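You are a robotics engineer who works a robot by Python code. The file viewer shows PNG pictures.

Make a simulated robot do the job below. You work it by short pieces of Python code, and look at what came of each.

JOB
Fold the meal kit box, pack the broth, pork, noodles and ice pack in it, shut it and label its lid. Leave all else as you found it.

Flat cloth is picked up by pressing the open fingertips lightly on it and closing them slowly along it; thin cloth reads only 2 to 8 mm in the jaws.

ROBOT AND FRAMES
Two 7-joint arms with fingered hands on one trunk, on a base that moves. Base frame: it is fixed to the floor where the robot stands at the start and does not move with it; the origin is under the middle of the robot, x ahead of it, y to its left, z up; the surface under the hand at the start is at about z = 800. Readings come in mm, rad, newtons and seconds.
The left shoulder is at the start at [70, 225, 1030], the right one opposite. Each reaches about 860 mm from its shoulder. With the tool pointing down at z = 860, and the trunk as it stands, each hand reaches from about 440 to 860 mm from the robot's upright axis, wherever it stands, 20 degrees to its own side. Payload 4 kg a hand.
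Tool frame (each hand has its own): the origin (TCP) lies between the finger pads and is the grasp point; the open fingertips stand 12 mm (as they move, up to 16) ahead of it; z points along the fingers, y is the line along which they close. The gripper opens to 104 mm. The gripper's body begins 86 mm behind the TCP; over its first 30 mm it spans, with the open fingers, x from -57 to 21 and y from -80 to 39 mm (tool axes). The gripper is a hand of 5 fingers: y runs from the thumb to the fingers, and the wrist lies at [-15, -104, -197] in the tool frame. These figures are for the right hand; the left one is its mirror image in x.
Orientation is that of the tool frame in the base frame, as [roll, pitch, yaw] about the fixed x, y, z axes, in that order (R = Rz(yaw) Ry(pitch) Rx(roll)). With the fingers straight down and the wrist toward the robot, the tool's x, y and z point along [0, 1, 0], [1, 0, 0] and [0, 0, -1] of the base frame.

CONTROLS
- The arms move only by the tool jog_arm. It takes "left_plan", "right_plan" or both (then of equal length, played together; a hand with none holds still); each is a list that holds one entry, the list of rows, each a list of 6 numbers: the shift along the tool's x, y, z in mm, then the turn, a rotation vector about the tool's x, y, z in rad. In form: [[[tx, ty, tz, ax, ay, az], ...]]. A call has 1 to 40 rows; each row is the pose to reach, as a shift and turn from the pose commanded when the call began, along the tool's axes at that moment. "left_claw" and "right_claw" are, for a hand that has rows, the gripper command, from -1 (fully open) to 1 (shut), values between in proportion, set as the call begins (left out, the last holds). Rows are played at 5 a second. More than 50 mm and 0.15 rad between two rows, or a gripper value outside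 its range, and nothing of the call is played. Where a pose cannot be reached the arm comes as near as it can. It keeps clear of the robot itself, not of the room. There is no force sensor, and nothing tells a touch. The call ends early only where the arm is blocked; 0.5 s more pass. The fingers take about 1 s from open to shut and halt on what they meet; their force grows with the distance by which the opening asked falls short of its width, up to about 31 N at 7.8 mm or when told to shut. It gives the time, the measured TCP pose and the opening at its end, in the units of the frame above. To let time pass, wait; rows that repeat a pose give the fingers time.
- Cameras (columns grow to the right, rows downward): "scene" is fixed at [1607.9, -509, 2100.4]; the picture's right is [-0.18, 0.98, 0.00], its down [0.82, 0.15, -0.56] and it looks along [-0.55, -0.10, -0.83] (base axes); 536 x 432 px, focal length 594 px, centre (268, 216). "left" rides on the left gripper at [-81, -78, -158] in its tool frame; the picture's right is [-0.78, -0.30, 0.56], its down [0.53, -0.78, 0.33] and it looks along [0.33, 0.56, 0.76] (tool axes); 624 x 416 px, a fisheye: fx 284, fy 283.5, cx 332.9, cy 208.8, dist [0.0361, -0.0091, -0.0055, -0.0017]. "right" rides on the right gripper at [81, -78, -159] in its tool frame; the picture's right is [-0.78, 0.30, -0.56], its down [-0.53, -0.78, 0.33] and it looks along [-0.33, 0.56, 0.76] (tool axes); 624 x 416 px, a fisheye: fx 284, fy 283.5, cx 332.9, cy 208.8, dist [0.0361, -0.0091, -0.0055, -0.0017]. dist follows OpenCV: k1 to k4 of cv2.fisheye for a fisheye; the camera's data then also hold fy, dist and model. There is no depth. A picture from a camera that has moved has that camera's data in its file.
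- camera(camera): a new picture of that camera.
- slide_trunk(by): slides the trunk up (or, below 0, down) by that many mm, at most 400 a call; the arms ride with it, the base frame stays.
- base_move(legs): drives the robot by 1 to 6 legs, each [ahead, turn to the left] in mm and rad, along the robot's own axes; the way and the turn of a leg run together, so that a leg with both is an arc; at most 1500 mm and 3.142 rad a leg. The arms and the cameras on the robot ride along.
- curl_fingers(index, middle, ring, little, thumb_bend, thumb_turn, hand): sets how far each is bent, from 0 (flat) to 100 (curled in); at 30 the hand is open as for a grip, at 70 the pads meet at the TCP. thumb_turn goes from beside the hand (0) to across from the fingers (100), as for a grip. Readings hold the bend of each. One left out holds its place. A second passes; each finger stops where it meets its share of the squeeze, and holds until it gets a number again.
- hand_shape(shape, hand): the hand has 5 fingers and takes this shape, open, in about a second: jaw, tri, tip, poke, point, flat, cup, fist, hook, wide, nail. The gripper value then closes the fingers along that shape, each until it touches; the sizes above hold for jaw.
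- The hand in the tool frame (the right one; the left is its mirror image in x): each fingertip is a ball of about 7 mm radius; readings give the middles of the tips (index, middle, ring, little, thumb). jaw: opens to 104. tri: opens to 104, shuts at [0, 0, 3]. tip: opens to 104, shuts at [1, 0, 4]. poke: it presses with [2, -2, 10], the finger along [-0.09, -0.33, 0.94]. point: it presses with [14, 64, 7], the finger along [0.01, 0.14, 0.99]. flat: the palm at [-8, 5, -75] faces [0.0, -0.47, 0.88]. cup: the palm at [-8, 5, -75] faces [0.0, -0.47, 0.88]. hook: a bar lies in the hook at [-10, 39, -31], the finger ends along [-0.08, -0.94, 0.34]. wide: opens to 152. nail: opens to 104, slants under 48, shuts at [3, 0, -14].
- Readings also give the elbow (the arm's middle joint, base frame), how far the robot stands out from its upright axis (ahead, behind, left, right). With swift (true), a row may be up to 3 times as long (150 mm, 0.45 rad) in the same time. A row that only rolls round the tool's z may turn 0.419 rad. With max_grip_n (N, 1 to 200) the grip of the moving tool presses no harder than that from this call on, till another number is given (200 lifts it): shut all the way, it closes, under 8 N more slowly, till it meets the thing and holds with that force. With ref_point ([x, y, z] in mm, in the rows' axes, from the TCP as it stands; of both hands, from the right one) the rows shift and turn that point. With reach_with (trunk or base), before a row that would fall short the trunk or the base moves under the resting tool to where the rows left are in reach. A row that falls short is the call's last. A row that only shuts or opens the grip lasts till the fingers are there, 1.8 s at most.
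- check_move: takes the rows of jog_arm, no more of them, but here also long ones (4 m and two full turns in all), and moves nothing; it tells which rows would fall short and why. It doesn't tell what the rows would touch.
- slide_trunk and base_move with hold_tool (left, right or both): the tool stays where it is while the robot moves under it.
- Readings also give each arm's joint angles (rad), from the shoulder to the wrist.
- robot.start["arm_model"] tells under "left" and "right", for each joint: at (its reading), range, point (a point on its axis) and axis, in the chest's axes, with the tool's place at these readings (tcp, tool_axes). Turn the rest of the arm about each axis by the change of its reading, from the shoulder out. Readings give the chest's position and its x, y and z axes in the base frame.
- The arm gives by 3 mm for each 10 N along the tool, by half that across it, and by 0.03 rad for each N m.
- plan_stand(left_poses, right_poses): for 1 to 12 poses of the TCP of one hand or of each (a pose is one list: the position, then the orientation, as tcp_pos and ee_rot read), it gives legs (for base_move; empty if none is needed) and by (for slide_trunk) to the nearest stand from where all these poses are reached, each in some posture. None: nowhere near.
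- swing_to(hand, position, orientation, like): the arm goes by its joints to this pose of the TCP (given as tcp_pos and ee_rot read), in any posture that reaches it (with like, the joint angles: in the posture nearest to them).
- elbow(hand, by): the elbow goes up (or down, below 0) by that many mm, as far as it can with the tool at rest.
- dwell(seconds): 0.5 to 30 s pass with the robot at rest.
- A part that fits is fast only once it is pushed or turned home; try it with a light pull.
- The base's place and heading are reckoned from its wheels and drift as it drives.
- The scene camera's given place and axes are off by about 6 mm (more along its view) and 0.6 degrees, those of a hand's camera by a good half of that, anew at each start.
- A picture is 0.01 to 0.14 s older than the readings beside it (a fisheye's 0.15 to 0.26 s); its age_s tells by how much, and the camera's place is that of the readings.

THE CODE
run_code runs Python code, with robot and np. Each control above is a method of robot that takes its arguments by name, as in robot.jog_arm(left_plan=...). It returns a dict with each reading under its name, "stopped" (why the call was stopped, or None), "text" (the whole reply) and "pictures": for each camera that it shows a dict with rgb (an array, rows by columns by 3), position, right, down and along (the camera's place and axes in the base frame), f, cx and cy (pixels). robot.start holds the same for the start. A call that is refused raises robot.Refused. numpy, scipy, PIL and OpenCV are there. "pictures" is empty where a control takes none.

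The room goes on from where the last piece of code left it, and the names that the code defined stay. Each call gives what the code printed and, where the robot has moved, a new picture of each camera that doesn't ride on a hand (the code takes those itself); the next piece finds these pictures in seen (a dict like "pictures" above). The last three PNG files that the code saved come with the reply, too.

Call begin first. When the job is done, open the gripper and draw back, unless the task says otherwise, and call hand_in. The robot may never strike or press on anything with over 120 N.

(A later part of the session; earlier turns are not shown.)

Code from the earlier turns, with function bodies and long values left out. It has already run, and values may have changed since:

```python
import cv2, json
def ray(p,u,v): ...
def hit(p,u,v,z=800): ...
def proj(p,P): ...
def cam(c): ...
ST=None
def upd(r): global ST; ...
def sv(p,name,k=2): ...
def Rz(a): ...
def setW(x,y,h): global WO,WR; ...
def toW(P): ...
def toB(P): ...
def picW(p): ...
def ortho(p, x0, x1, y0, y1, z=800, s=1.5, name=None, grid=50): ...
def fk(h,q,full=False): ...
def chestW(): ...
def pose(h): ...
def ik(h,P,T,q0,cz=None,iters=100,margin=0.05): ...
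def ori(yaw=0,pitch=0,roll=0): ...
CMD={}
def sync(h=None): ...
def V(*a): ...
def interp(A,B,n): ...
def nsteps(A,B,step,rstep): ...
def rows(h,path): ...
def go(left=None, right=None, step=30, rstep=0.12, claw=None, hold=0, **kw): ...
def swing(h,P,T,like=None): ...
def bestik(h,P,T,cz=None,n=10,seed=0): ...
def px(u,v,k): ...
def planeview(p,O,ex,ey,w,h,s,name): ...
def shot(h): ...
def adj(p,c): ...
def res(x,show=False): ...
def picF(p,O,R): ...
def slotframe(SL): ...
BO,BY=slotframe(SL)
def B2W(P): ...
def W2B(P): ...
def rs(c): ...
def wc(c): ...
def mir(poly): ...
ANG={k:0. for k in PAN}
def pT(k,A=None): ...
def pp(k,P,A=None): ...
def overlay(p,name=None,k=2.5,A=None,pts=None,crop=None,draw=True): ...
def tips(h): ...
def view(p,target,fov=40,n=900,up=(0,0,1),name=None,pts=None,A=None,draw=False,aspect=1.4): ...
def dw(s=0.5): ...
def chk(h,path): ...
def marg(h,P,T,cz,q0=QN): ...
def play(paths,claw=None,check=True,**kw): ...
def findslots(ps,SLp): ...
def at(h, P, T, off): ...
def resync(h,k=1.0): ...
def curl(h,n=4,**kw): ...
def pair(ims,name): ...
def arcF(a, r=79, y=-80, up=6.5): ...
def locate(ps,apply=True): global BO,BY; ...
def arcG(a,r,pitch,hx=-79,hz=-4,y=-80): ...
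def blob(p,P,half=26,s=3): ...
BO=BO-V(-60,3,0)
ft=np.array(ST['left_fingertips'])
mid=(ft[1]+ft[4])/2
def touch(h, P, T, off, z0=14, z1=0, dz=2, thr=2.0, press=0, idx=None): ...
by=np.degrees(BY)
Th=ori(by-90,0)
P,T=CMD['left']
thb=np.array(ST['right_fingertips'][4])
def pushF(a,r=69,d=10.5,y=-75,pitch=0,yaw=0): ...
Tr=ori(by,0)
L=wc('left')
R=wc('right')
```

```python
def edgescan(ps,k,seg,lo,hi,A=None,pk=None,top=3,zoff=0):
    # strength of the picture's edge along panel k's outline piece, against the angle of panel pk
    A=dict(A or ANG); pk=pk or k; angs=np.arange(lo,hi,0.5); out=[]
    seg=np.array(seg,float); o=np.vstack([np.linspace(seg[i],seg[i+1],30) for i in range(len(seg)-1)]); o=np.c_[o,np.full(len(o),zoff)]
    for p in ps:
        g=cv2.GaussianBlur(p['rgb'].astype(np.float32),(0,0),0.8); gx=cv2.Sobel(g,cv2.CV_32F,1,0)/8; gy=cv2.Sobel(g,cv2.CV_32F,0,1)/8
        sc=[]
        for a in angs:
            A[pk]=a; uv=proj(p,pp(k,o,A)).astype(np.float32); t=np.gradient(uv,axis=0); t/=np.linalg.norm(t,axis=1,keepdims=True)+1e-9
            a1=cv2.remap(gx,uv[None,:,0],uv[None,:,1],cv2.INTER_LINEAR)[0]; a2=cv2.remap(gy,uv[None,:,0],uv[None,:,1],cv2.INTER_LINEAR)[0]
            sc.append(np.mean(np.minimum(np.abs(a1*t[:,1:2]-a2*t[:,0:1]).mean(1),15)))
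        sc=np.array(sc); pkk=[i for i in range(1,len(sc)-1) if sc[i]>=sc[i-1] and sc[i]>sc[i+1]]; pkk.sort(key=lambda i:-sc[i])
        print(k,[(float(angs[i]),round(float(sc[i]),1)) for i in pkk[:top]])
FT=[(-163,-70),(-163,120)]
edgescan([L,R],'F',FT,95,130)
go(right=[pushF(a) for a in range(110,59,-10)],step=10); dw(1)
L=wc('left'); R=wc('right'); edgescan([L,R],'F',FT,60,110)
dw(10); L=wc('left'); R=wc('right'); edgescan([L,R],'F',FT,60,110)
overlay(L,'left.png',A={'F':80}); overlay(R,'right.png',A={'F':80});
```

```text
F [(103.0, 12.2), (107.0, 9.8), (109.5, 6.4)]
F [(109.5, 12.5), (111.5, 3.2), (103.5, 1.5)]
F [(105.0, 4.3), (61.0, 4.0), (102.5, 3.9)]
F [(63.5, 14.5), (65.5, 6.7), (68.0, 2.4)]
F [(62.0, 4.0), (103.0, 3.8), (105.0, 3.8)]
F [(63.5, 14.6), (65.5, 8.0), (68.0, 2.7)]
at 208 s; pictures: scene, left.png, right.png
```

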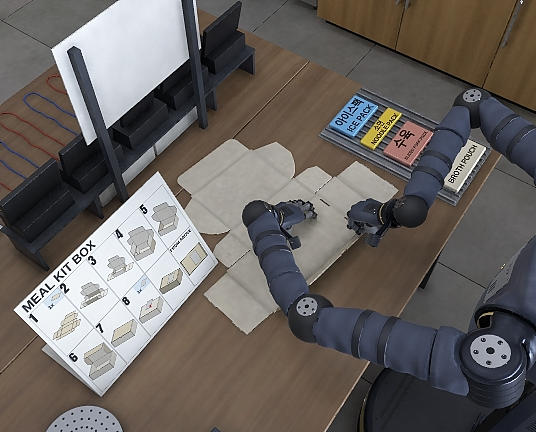

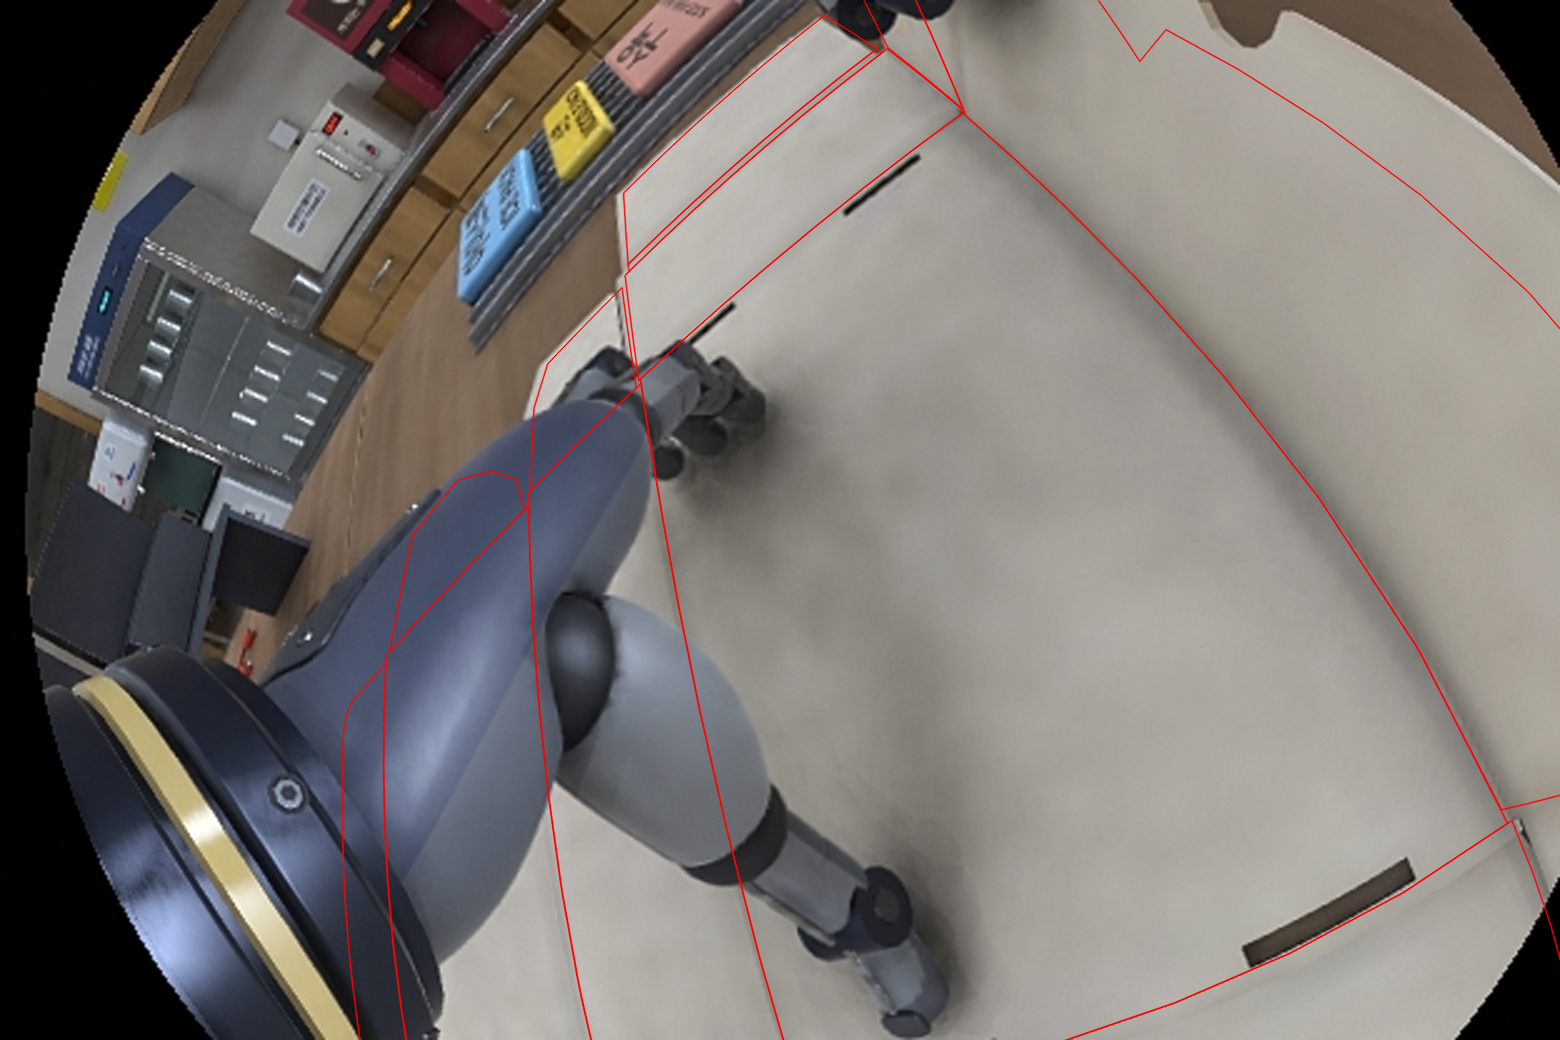

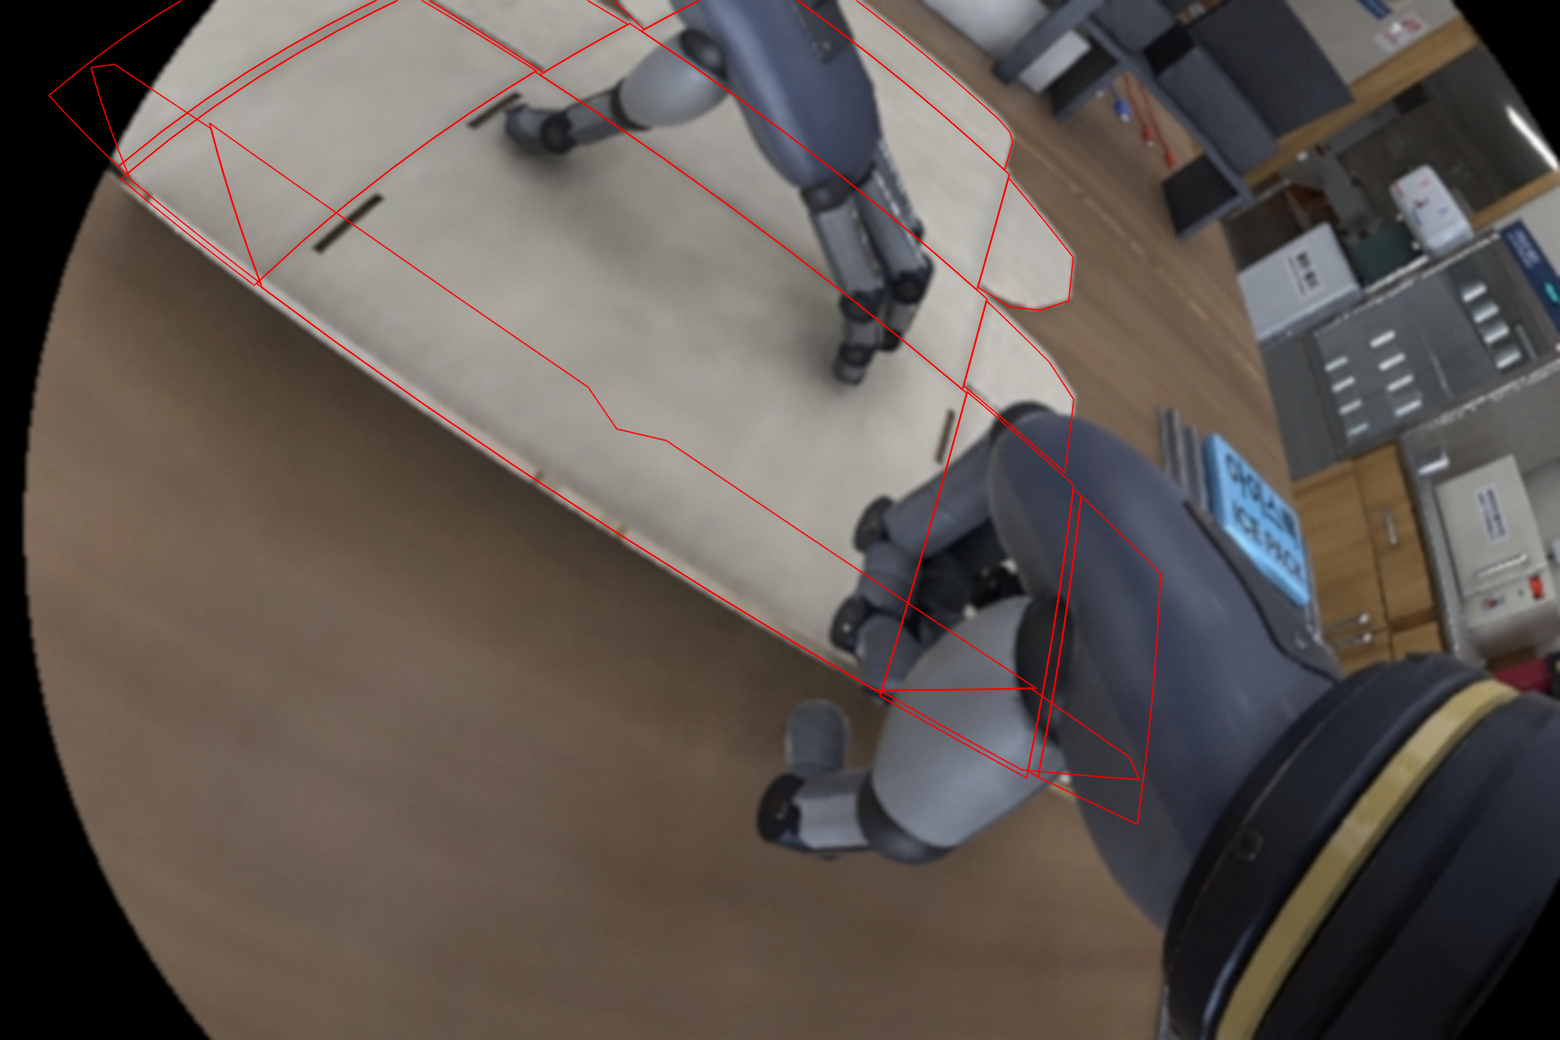

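```python
go(right=[at('right',B2W([-135,-75,68]),Tr,thb),at('right',B2W([-150,-75,120]),Tr,thb)],step=10); dw(1)
L=wc('left'); R=wc('right'); edgescan([L,R],'F',FT,50,110)
overlay(R,'right.png',A={'F':66});
```

```text
F [(61.5, 4.0), (105.0, 3.8), (103.0, 3.6)]
F [(63.5, 15.0), (65.5, 8.4), (69.5, 2.5)]
at 211 s; pictures: scene, right.png
```

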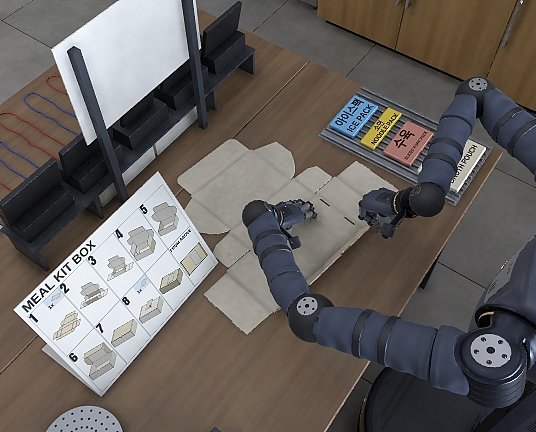

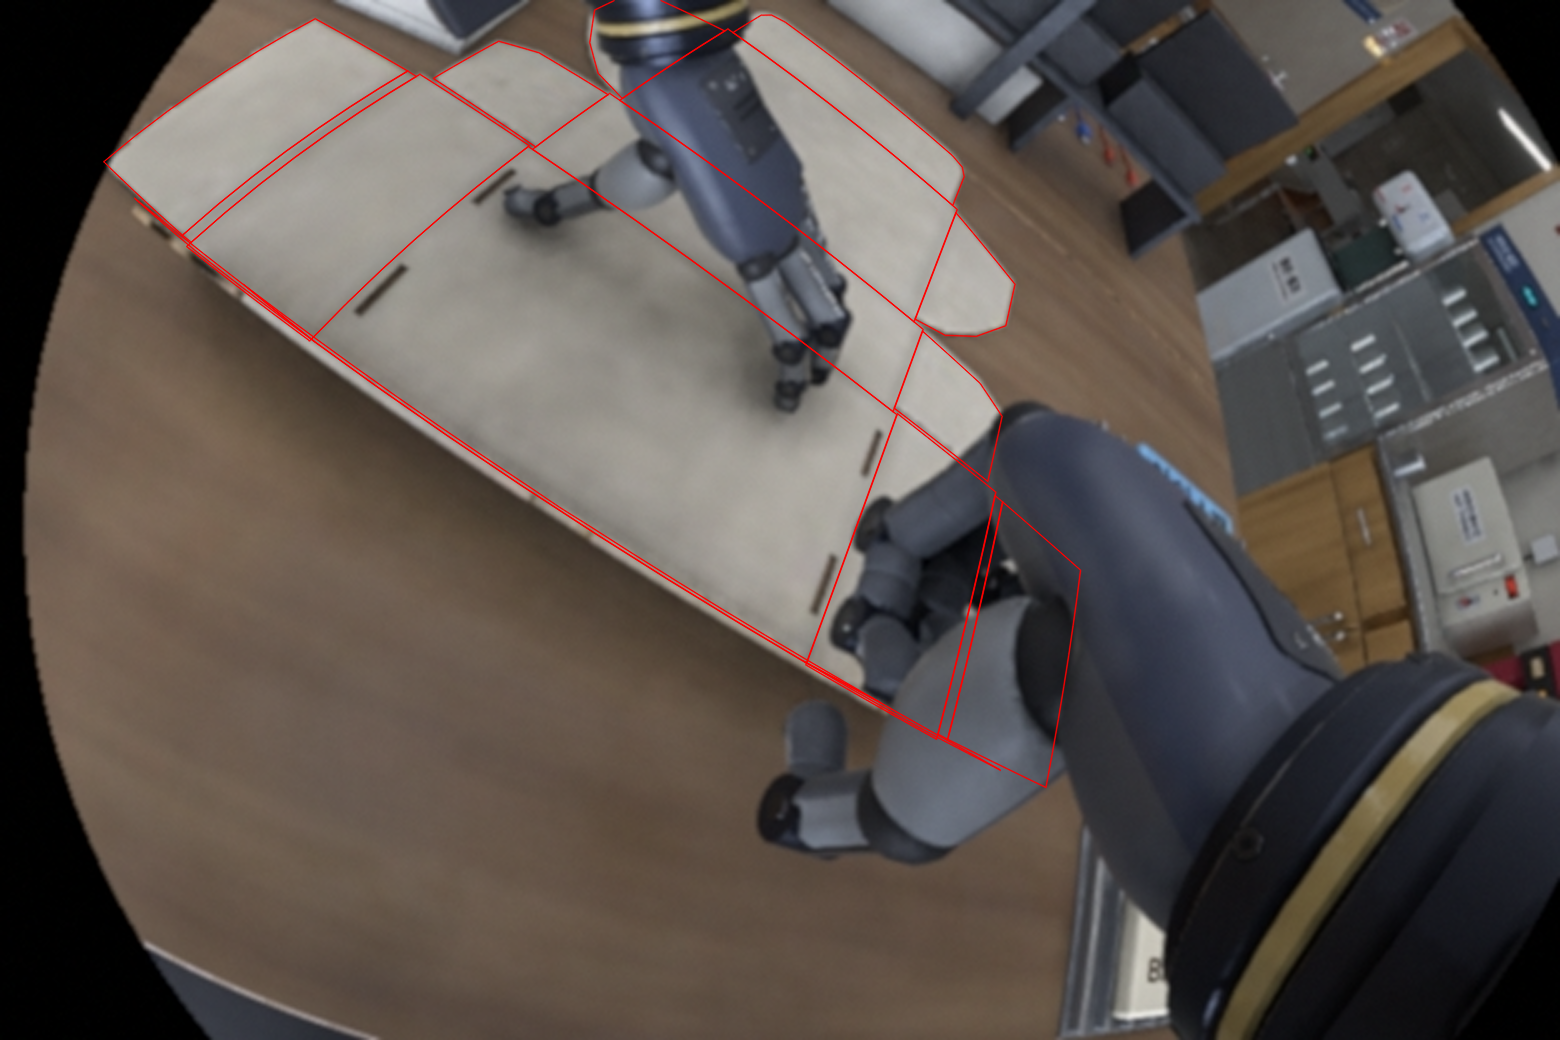

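```python
go(right=[at('right',B2W([-160,-95,110]),Tr,thb),at('right',B2W([-160,-95,50]),Tr,thb)]); resync('right',0.7)
go(right=[pushF(a,y=-95,d=7) for a in range(55,151,5)],step=8,hold=5)
print(W2B(tips('right'))[4],ST['right_fingertips'][4])
L=wc('left'); R=wc('right'); edgescan([L,R],'F',FT,130,170); overlay(R,'right.png',A={'F':150})
go(right=[pushF(a,y=-95,d=7) for a in range(140,79,-10)]+[at('right',B2W([-125,-95,66]),Tr,thb),at('right',B2W([-150,-95,120]),Tr,thb)],step=10); dw(1)
L=wc('left'); R=wc('right'); edgescan([L,R],'F',FT,60,120); overlay(L,'left.png',A={'F':90});
```

```text
right err [-1.   1.5  5.2] 0.006
[-27.1 -93.7  46.3] [1.0, -25.9, -15.9]
F [(152.0, 4.5), (148.0, 4.5), (156.0, 4.3)]
F [(153.5, 4.7), (155.0, 4.7), (156.0, 4.6)]
F [(106.5, 3.8), (89.5, 3.3), (110.0, 3.2)]
F [(68.5, 10.5), (88.5, 7.1), (61.0, 2.7)]
at 224 s; pictures: scene, right.png, left.png
```

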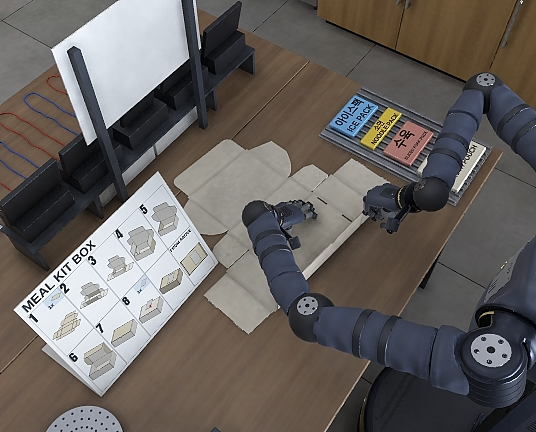

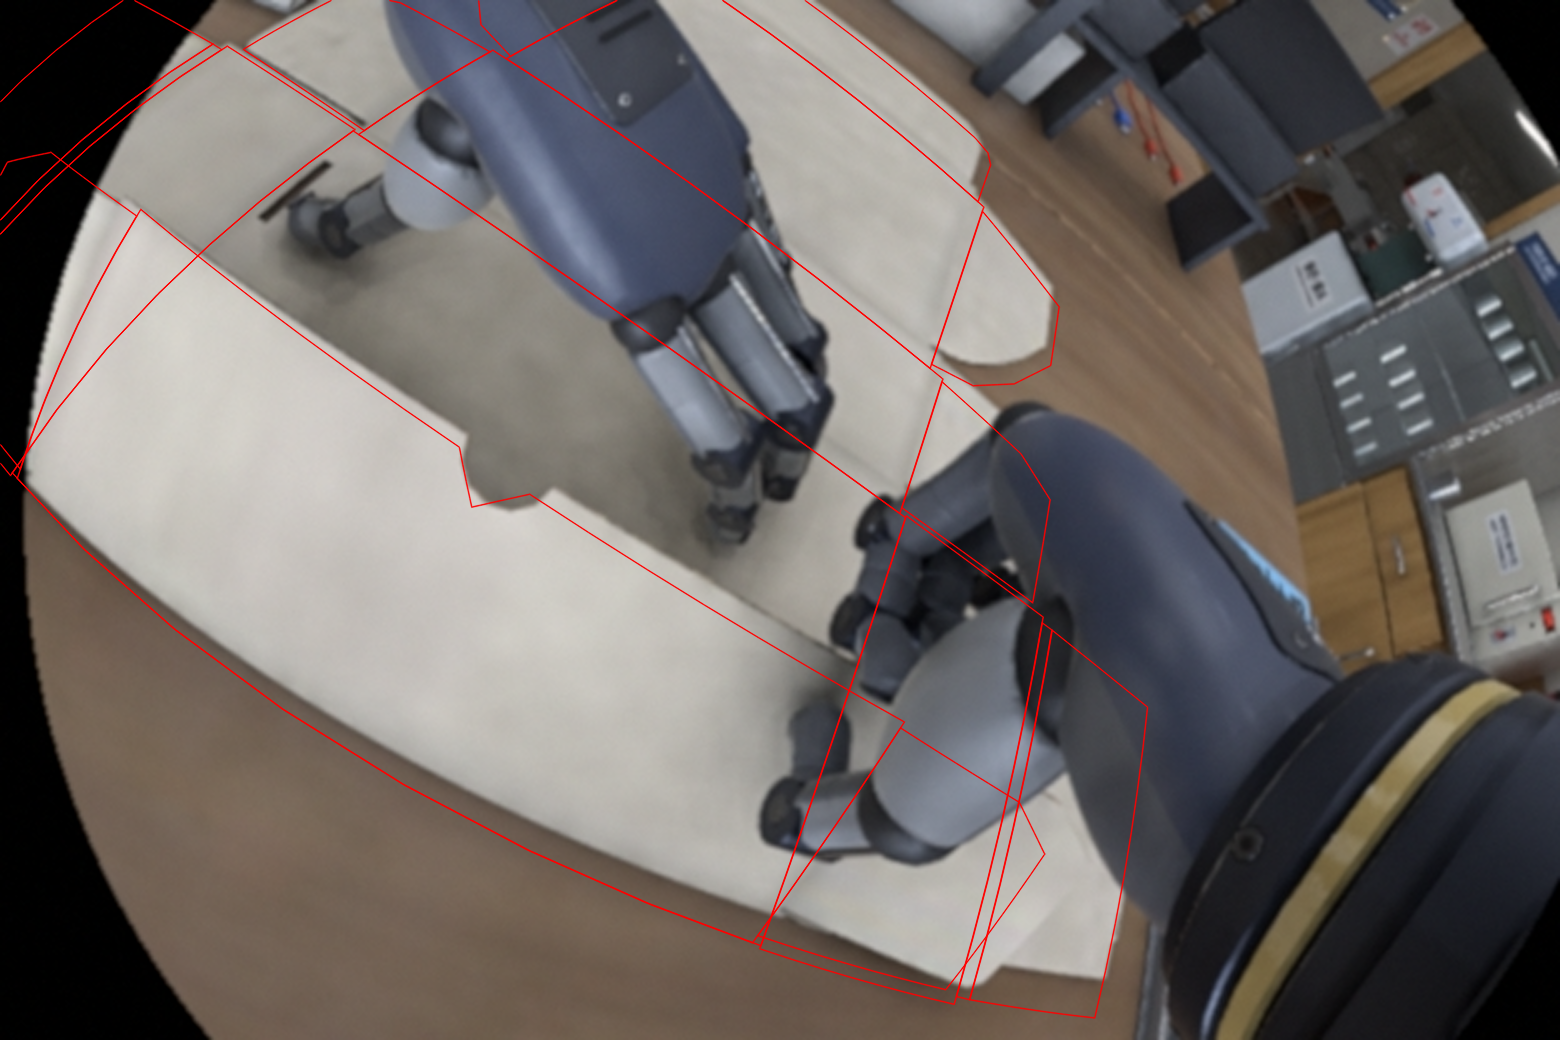

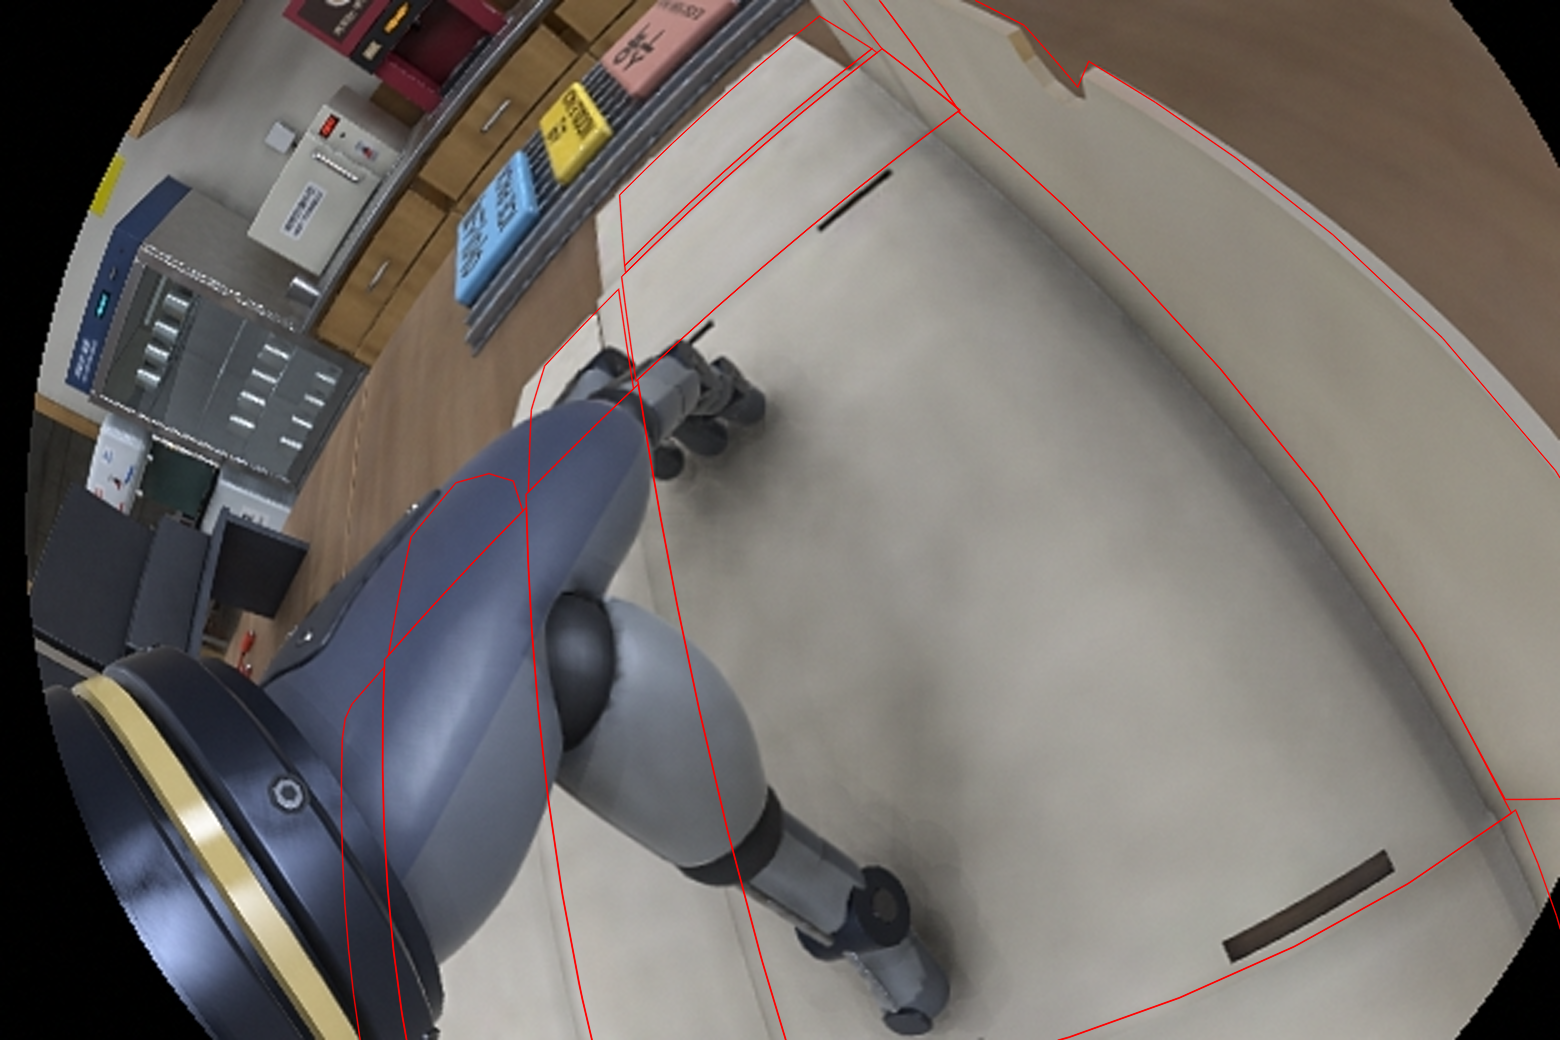

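```python
locate([L,R]); edgescan([L,R],'F',FT,70,120); ANG['F']=83
overlay(R,'right.png'); S=wc('scene'); overlay(S,'s.png',4,crop=(150,100,450,380));
print(pp('eBL',[(146,204),(158,180),(86,204)]),pp('wL',[(236,190),(295,190)]))
```

```text
shift [7.7 0.2] turn 1.98 n 3 res 2.8
box [661.5   3.4 804.8] -5.78
F [(85.0, 8.1), (102.0, 4.1), (103.5, 3.4)]
F [(84.5, 10.9), (87.0, 2.9), (82.0, 1.6)]
[[827.3 191.6 804.8]
 [836.8 166.6 804.8]
 [767.6 197.7 804.8]] [[915.4 168.7 804.8]
 [974.1 162.7 804.8]]
at 224 s; pictures: right.png, s.png
```

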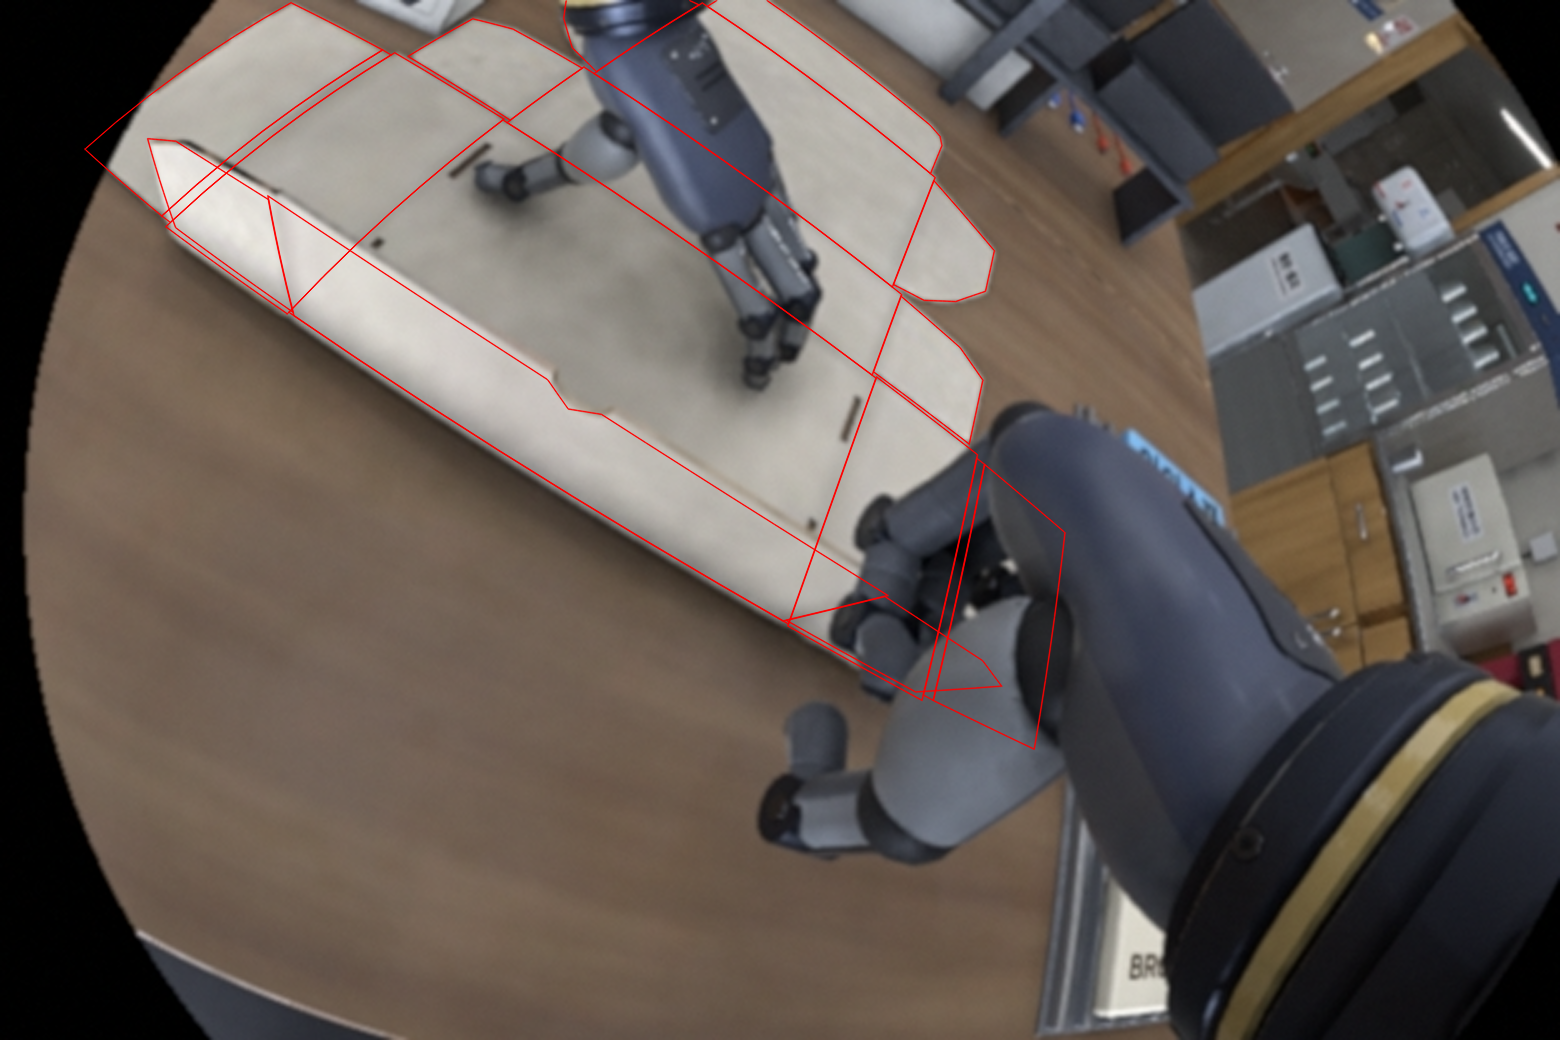

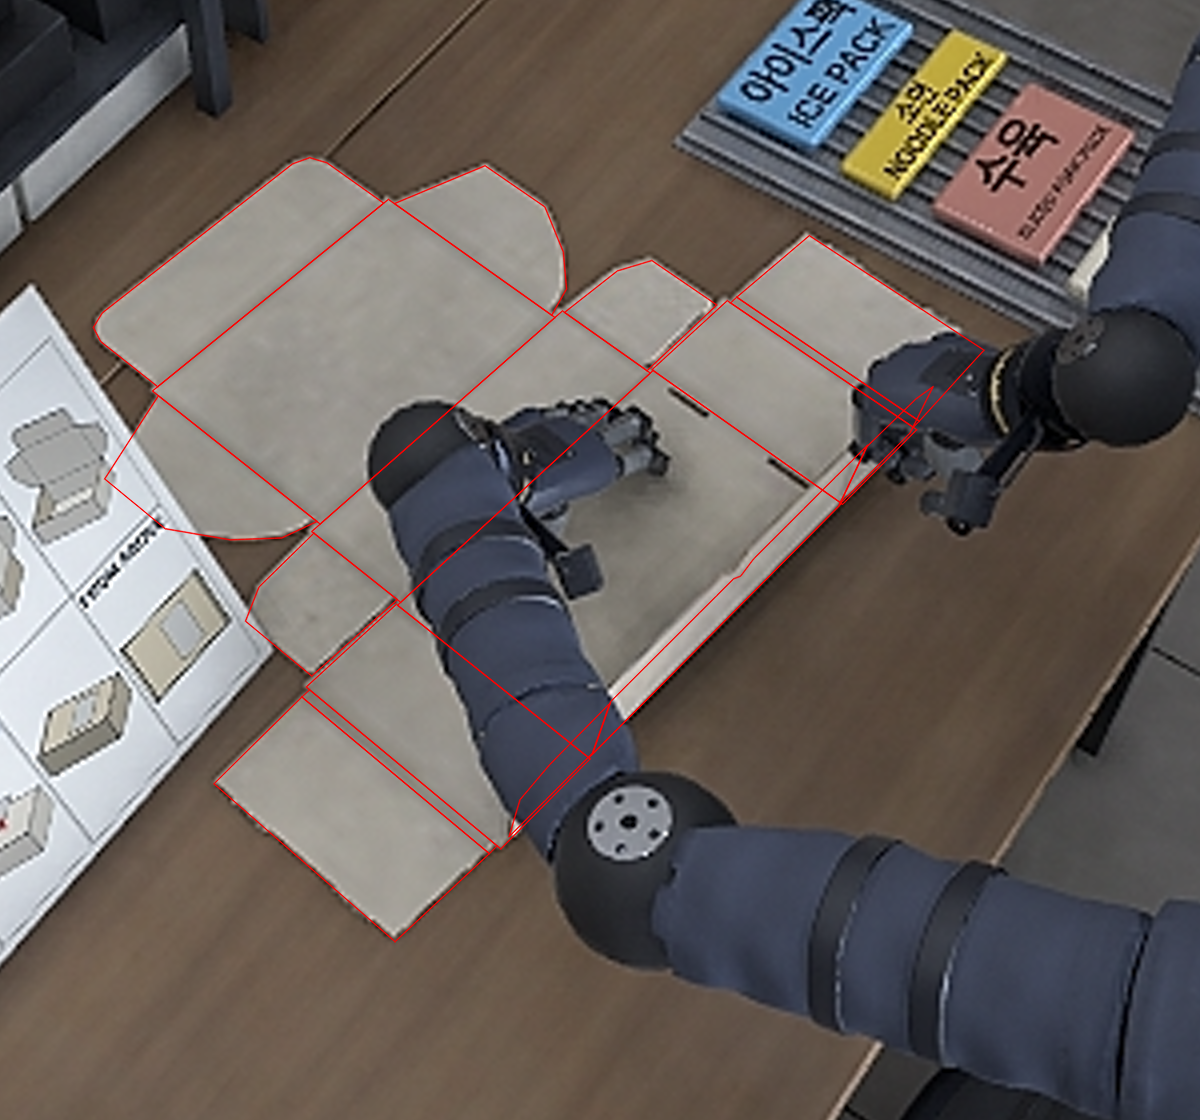

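```python
by=np.degrees(BY); Tr=ori(by,0)
go(right=(B2W([-110,-105,150]),Tr))
upd(robot.hand_shape(shape='jaw',hand='right')); dw(1.5); print(ST['right_fingertips'])
fm=np.array(ST['right_fingertips'][1])
def pullF(a,r=66,d=-7,y=-100):
    a=np.radians(a); return at('right',B2W([-82-r*np.cos(a)-d*np.sin(a),y,-1+r*np.sin(a)-d*np.cos(a)]),Tr,fm)
go(right=[at('right',B2W([-62,-100,110]),Tr,fm),pullF(100)]); resync('right',0.7)
go(right=[pullF(a) for a in range(95,29,-5)],step=8,hold=3)
R=wc('right'); L=wc('left'); locate([L,R]); edgescan([R],'F',[(-163,-40),(-163,120)],15,60); overlay(R,'a.png',A={'F':30})
go(right=[pullF(a) for a in range(40,101,10)]+[at('right',B2W([-62,-100,130]),Tr,fm)],step=12); dw(1)
R=wc('right'); L=wc('left'); edgescan([L,R],'F',FT,40,100); overlay(R,'b.png',A={'F':85});
```

```text
[[5.8, 57.9, 3.5], [-11.2, 58.7, 4.3], [-26.9, 59.2, 1.0], [-43.0, 56.0, -19.2], [0.5, -58.7, 2.7]]
shift [ 2.1 -0.1] turn -0.01 n 4 res 3.8
box [663.6   3.1 804.8] -5.79
F [(25.5, 13.6), (28.0, 8.9), (45.5, 3.2)]
F [(98.5, 4.8), (57.5, 1.1), (94.0, 0.7)]
F [(40.5, 8.7), (67.5, 3.0), (65.0, 2.9)]
at 238 s; pictures: scene, a.png, b.png
```

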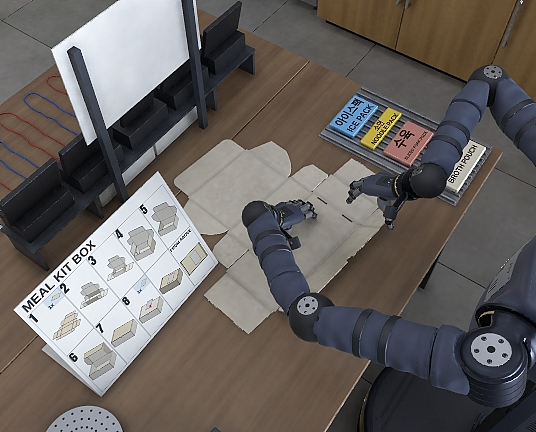

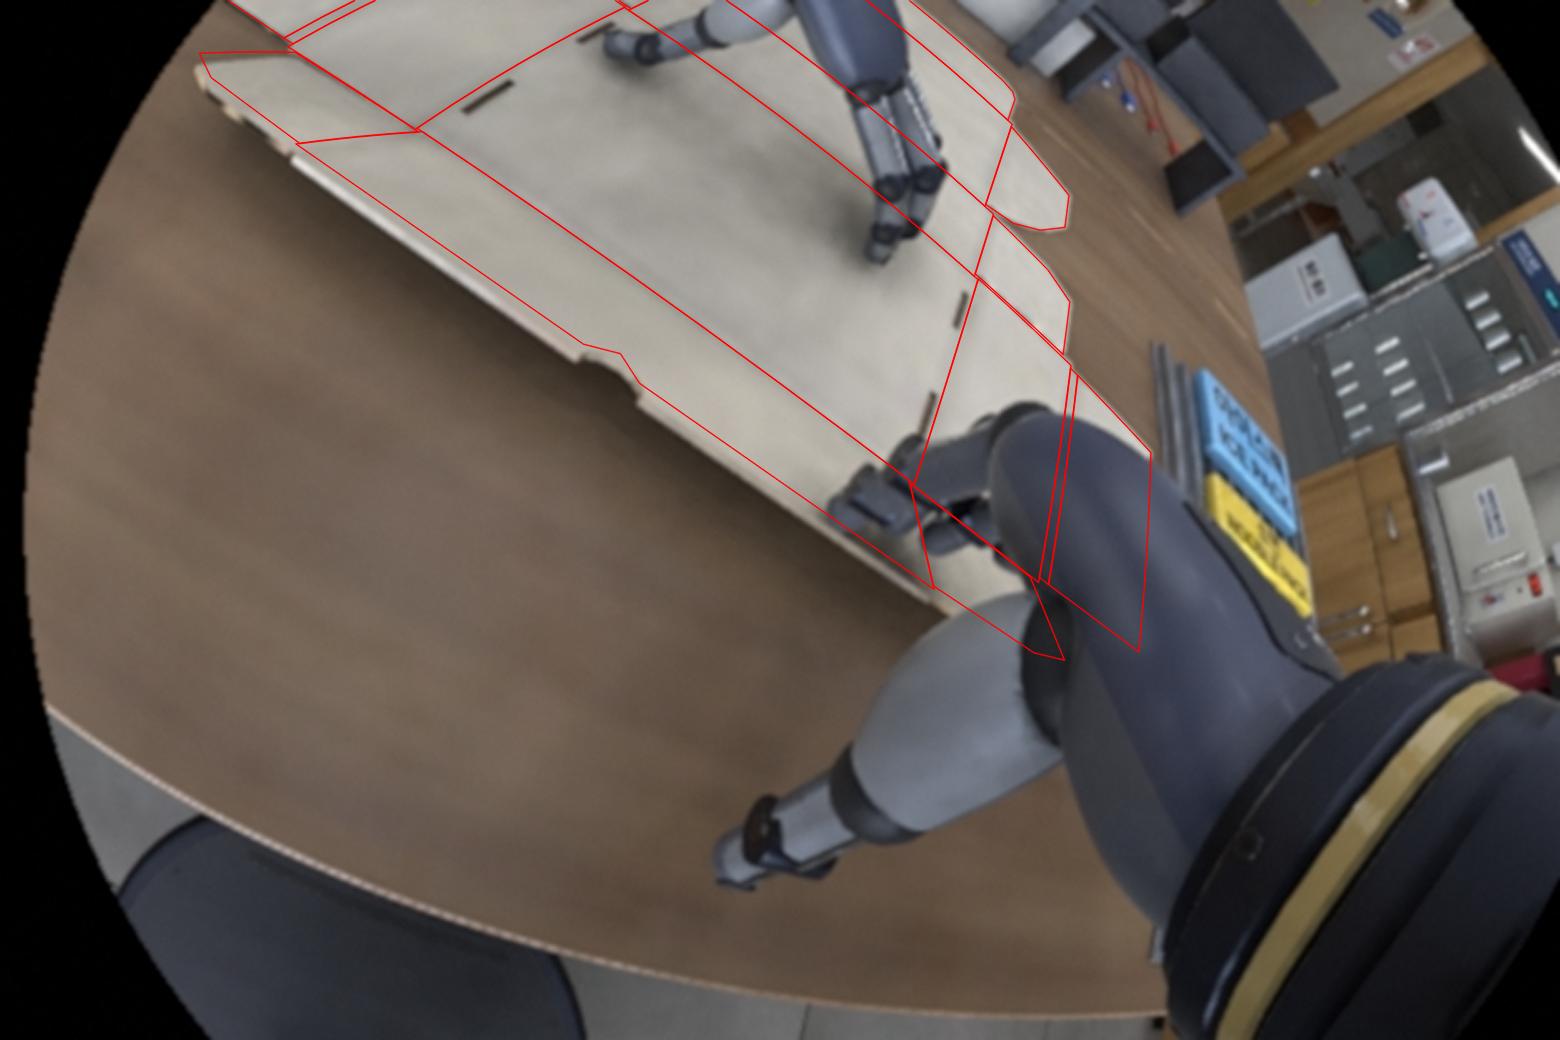

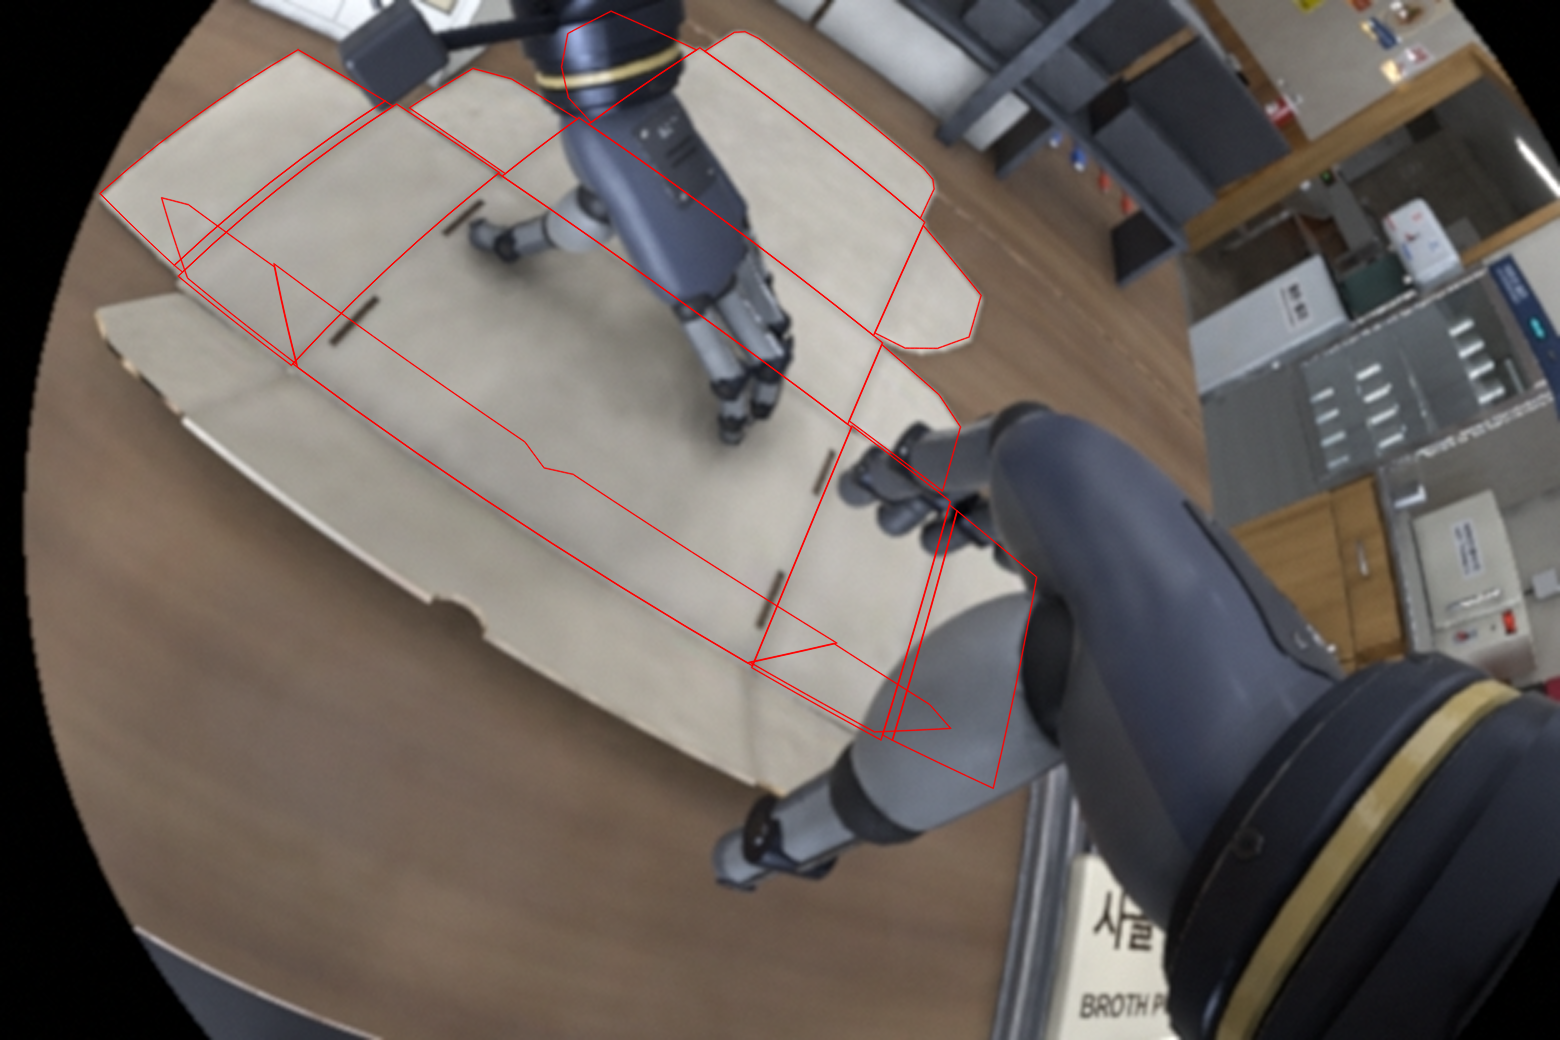

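```python
ANG['F']=28
go(right=[(B2W([-116,-20,120]),Tr),(B2W([-116,-20,24]),Tr)],step=20); resync('right',0.7)
go(right=[(B2W([-90,-20,26]),Tr),(B2W([-80,-20,40]),Tr)],step=8)
go(right=[(B2W([-84,-30,56]),Tr)],step=4,claw={'right':1},hold=4)
print(ST['right_grip_width'],W2B(tips('right')))
P,T=CMD['left']; go(left=[(P+V(0,0,110),T),(V(640,260,1010),ori(-50,0))])
R=wc('right'); L=wc('left'); locate([L,R]); ANG['F']=90; overlay(R,'a.png'); overlay(L,'b.png');
```

```text
62.8 [[ -62.9  -23.8   52.2]
 [ -58.2  -41.7   51.6]
 [ -52.6  -58.3   55.3]
 [ -62.8  -73.3   68.5]
 [-139.7  -30.7   53.5]]
shift [18.6 -1. ] turn -0.21 n 3 res 0.5
box [682.    0.2 804.8] -6.0
at 250 s; pictures: scene, a.png, b.png
```

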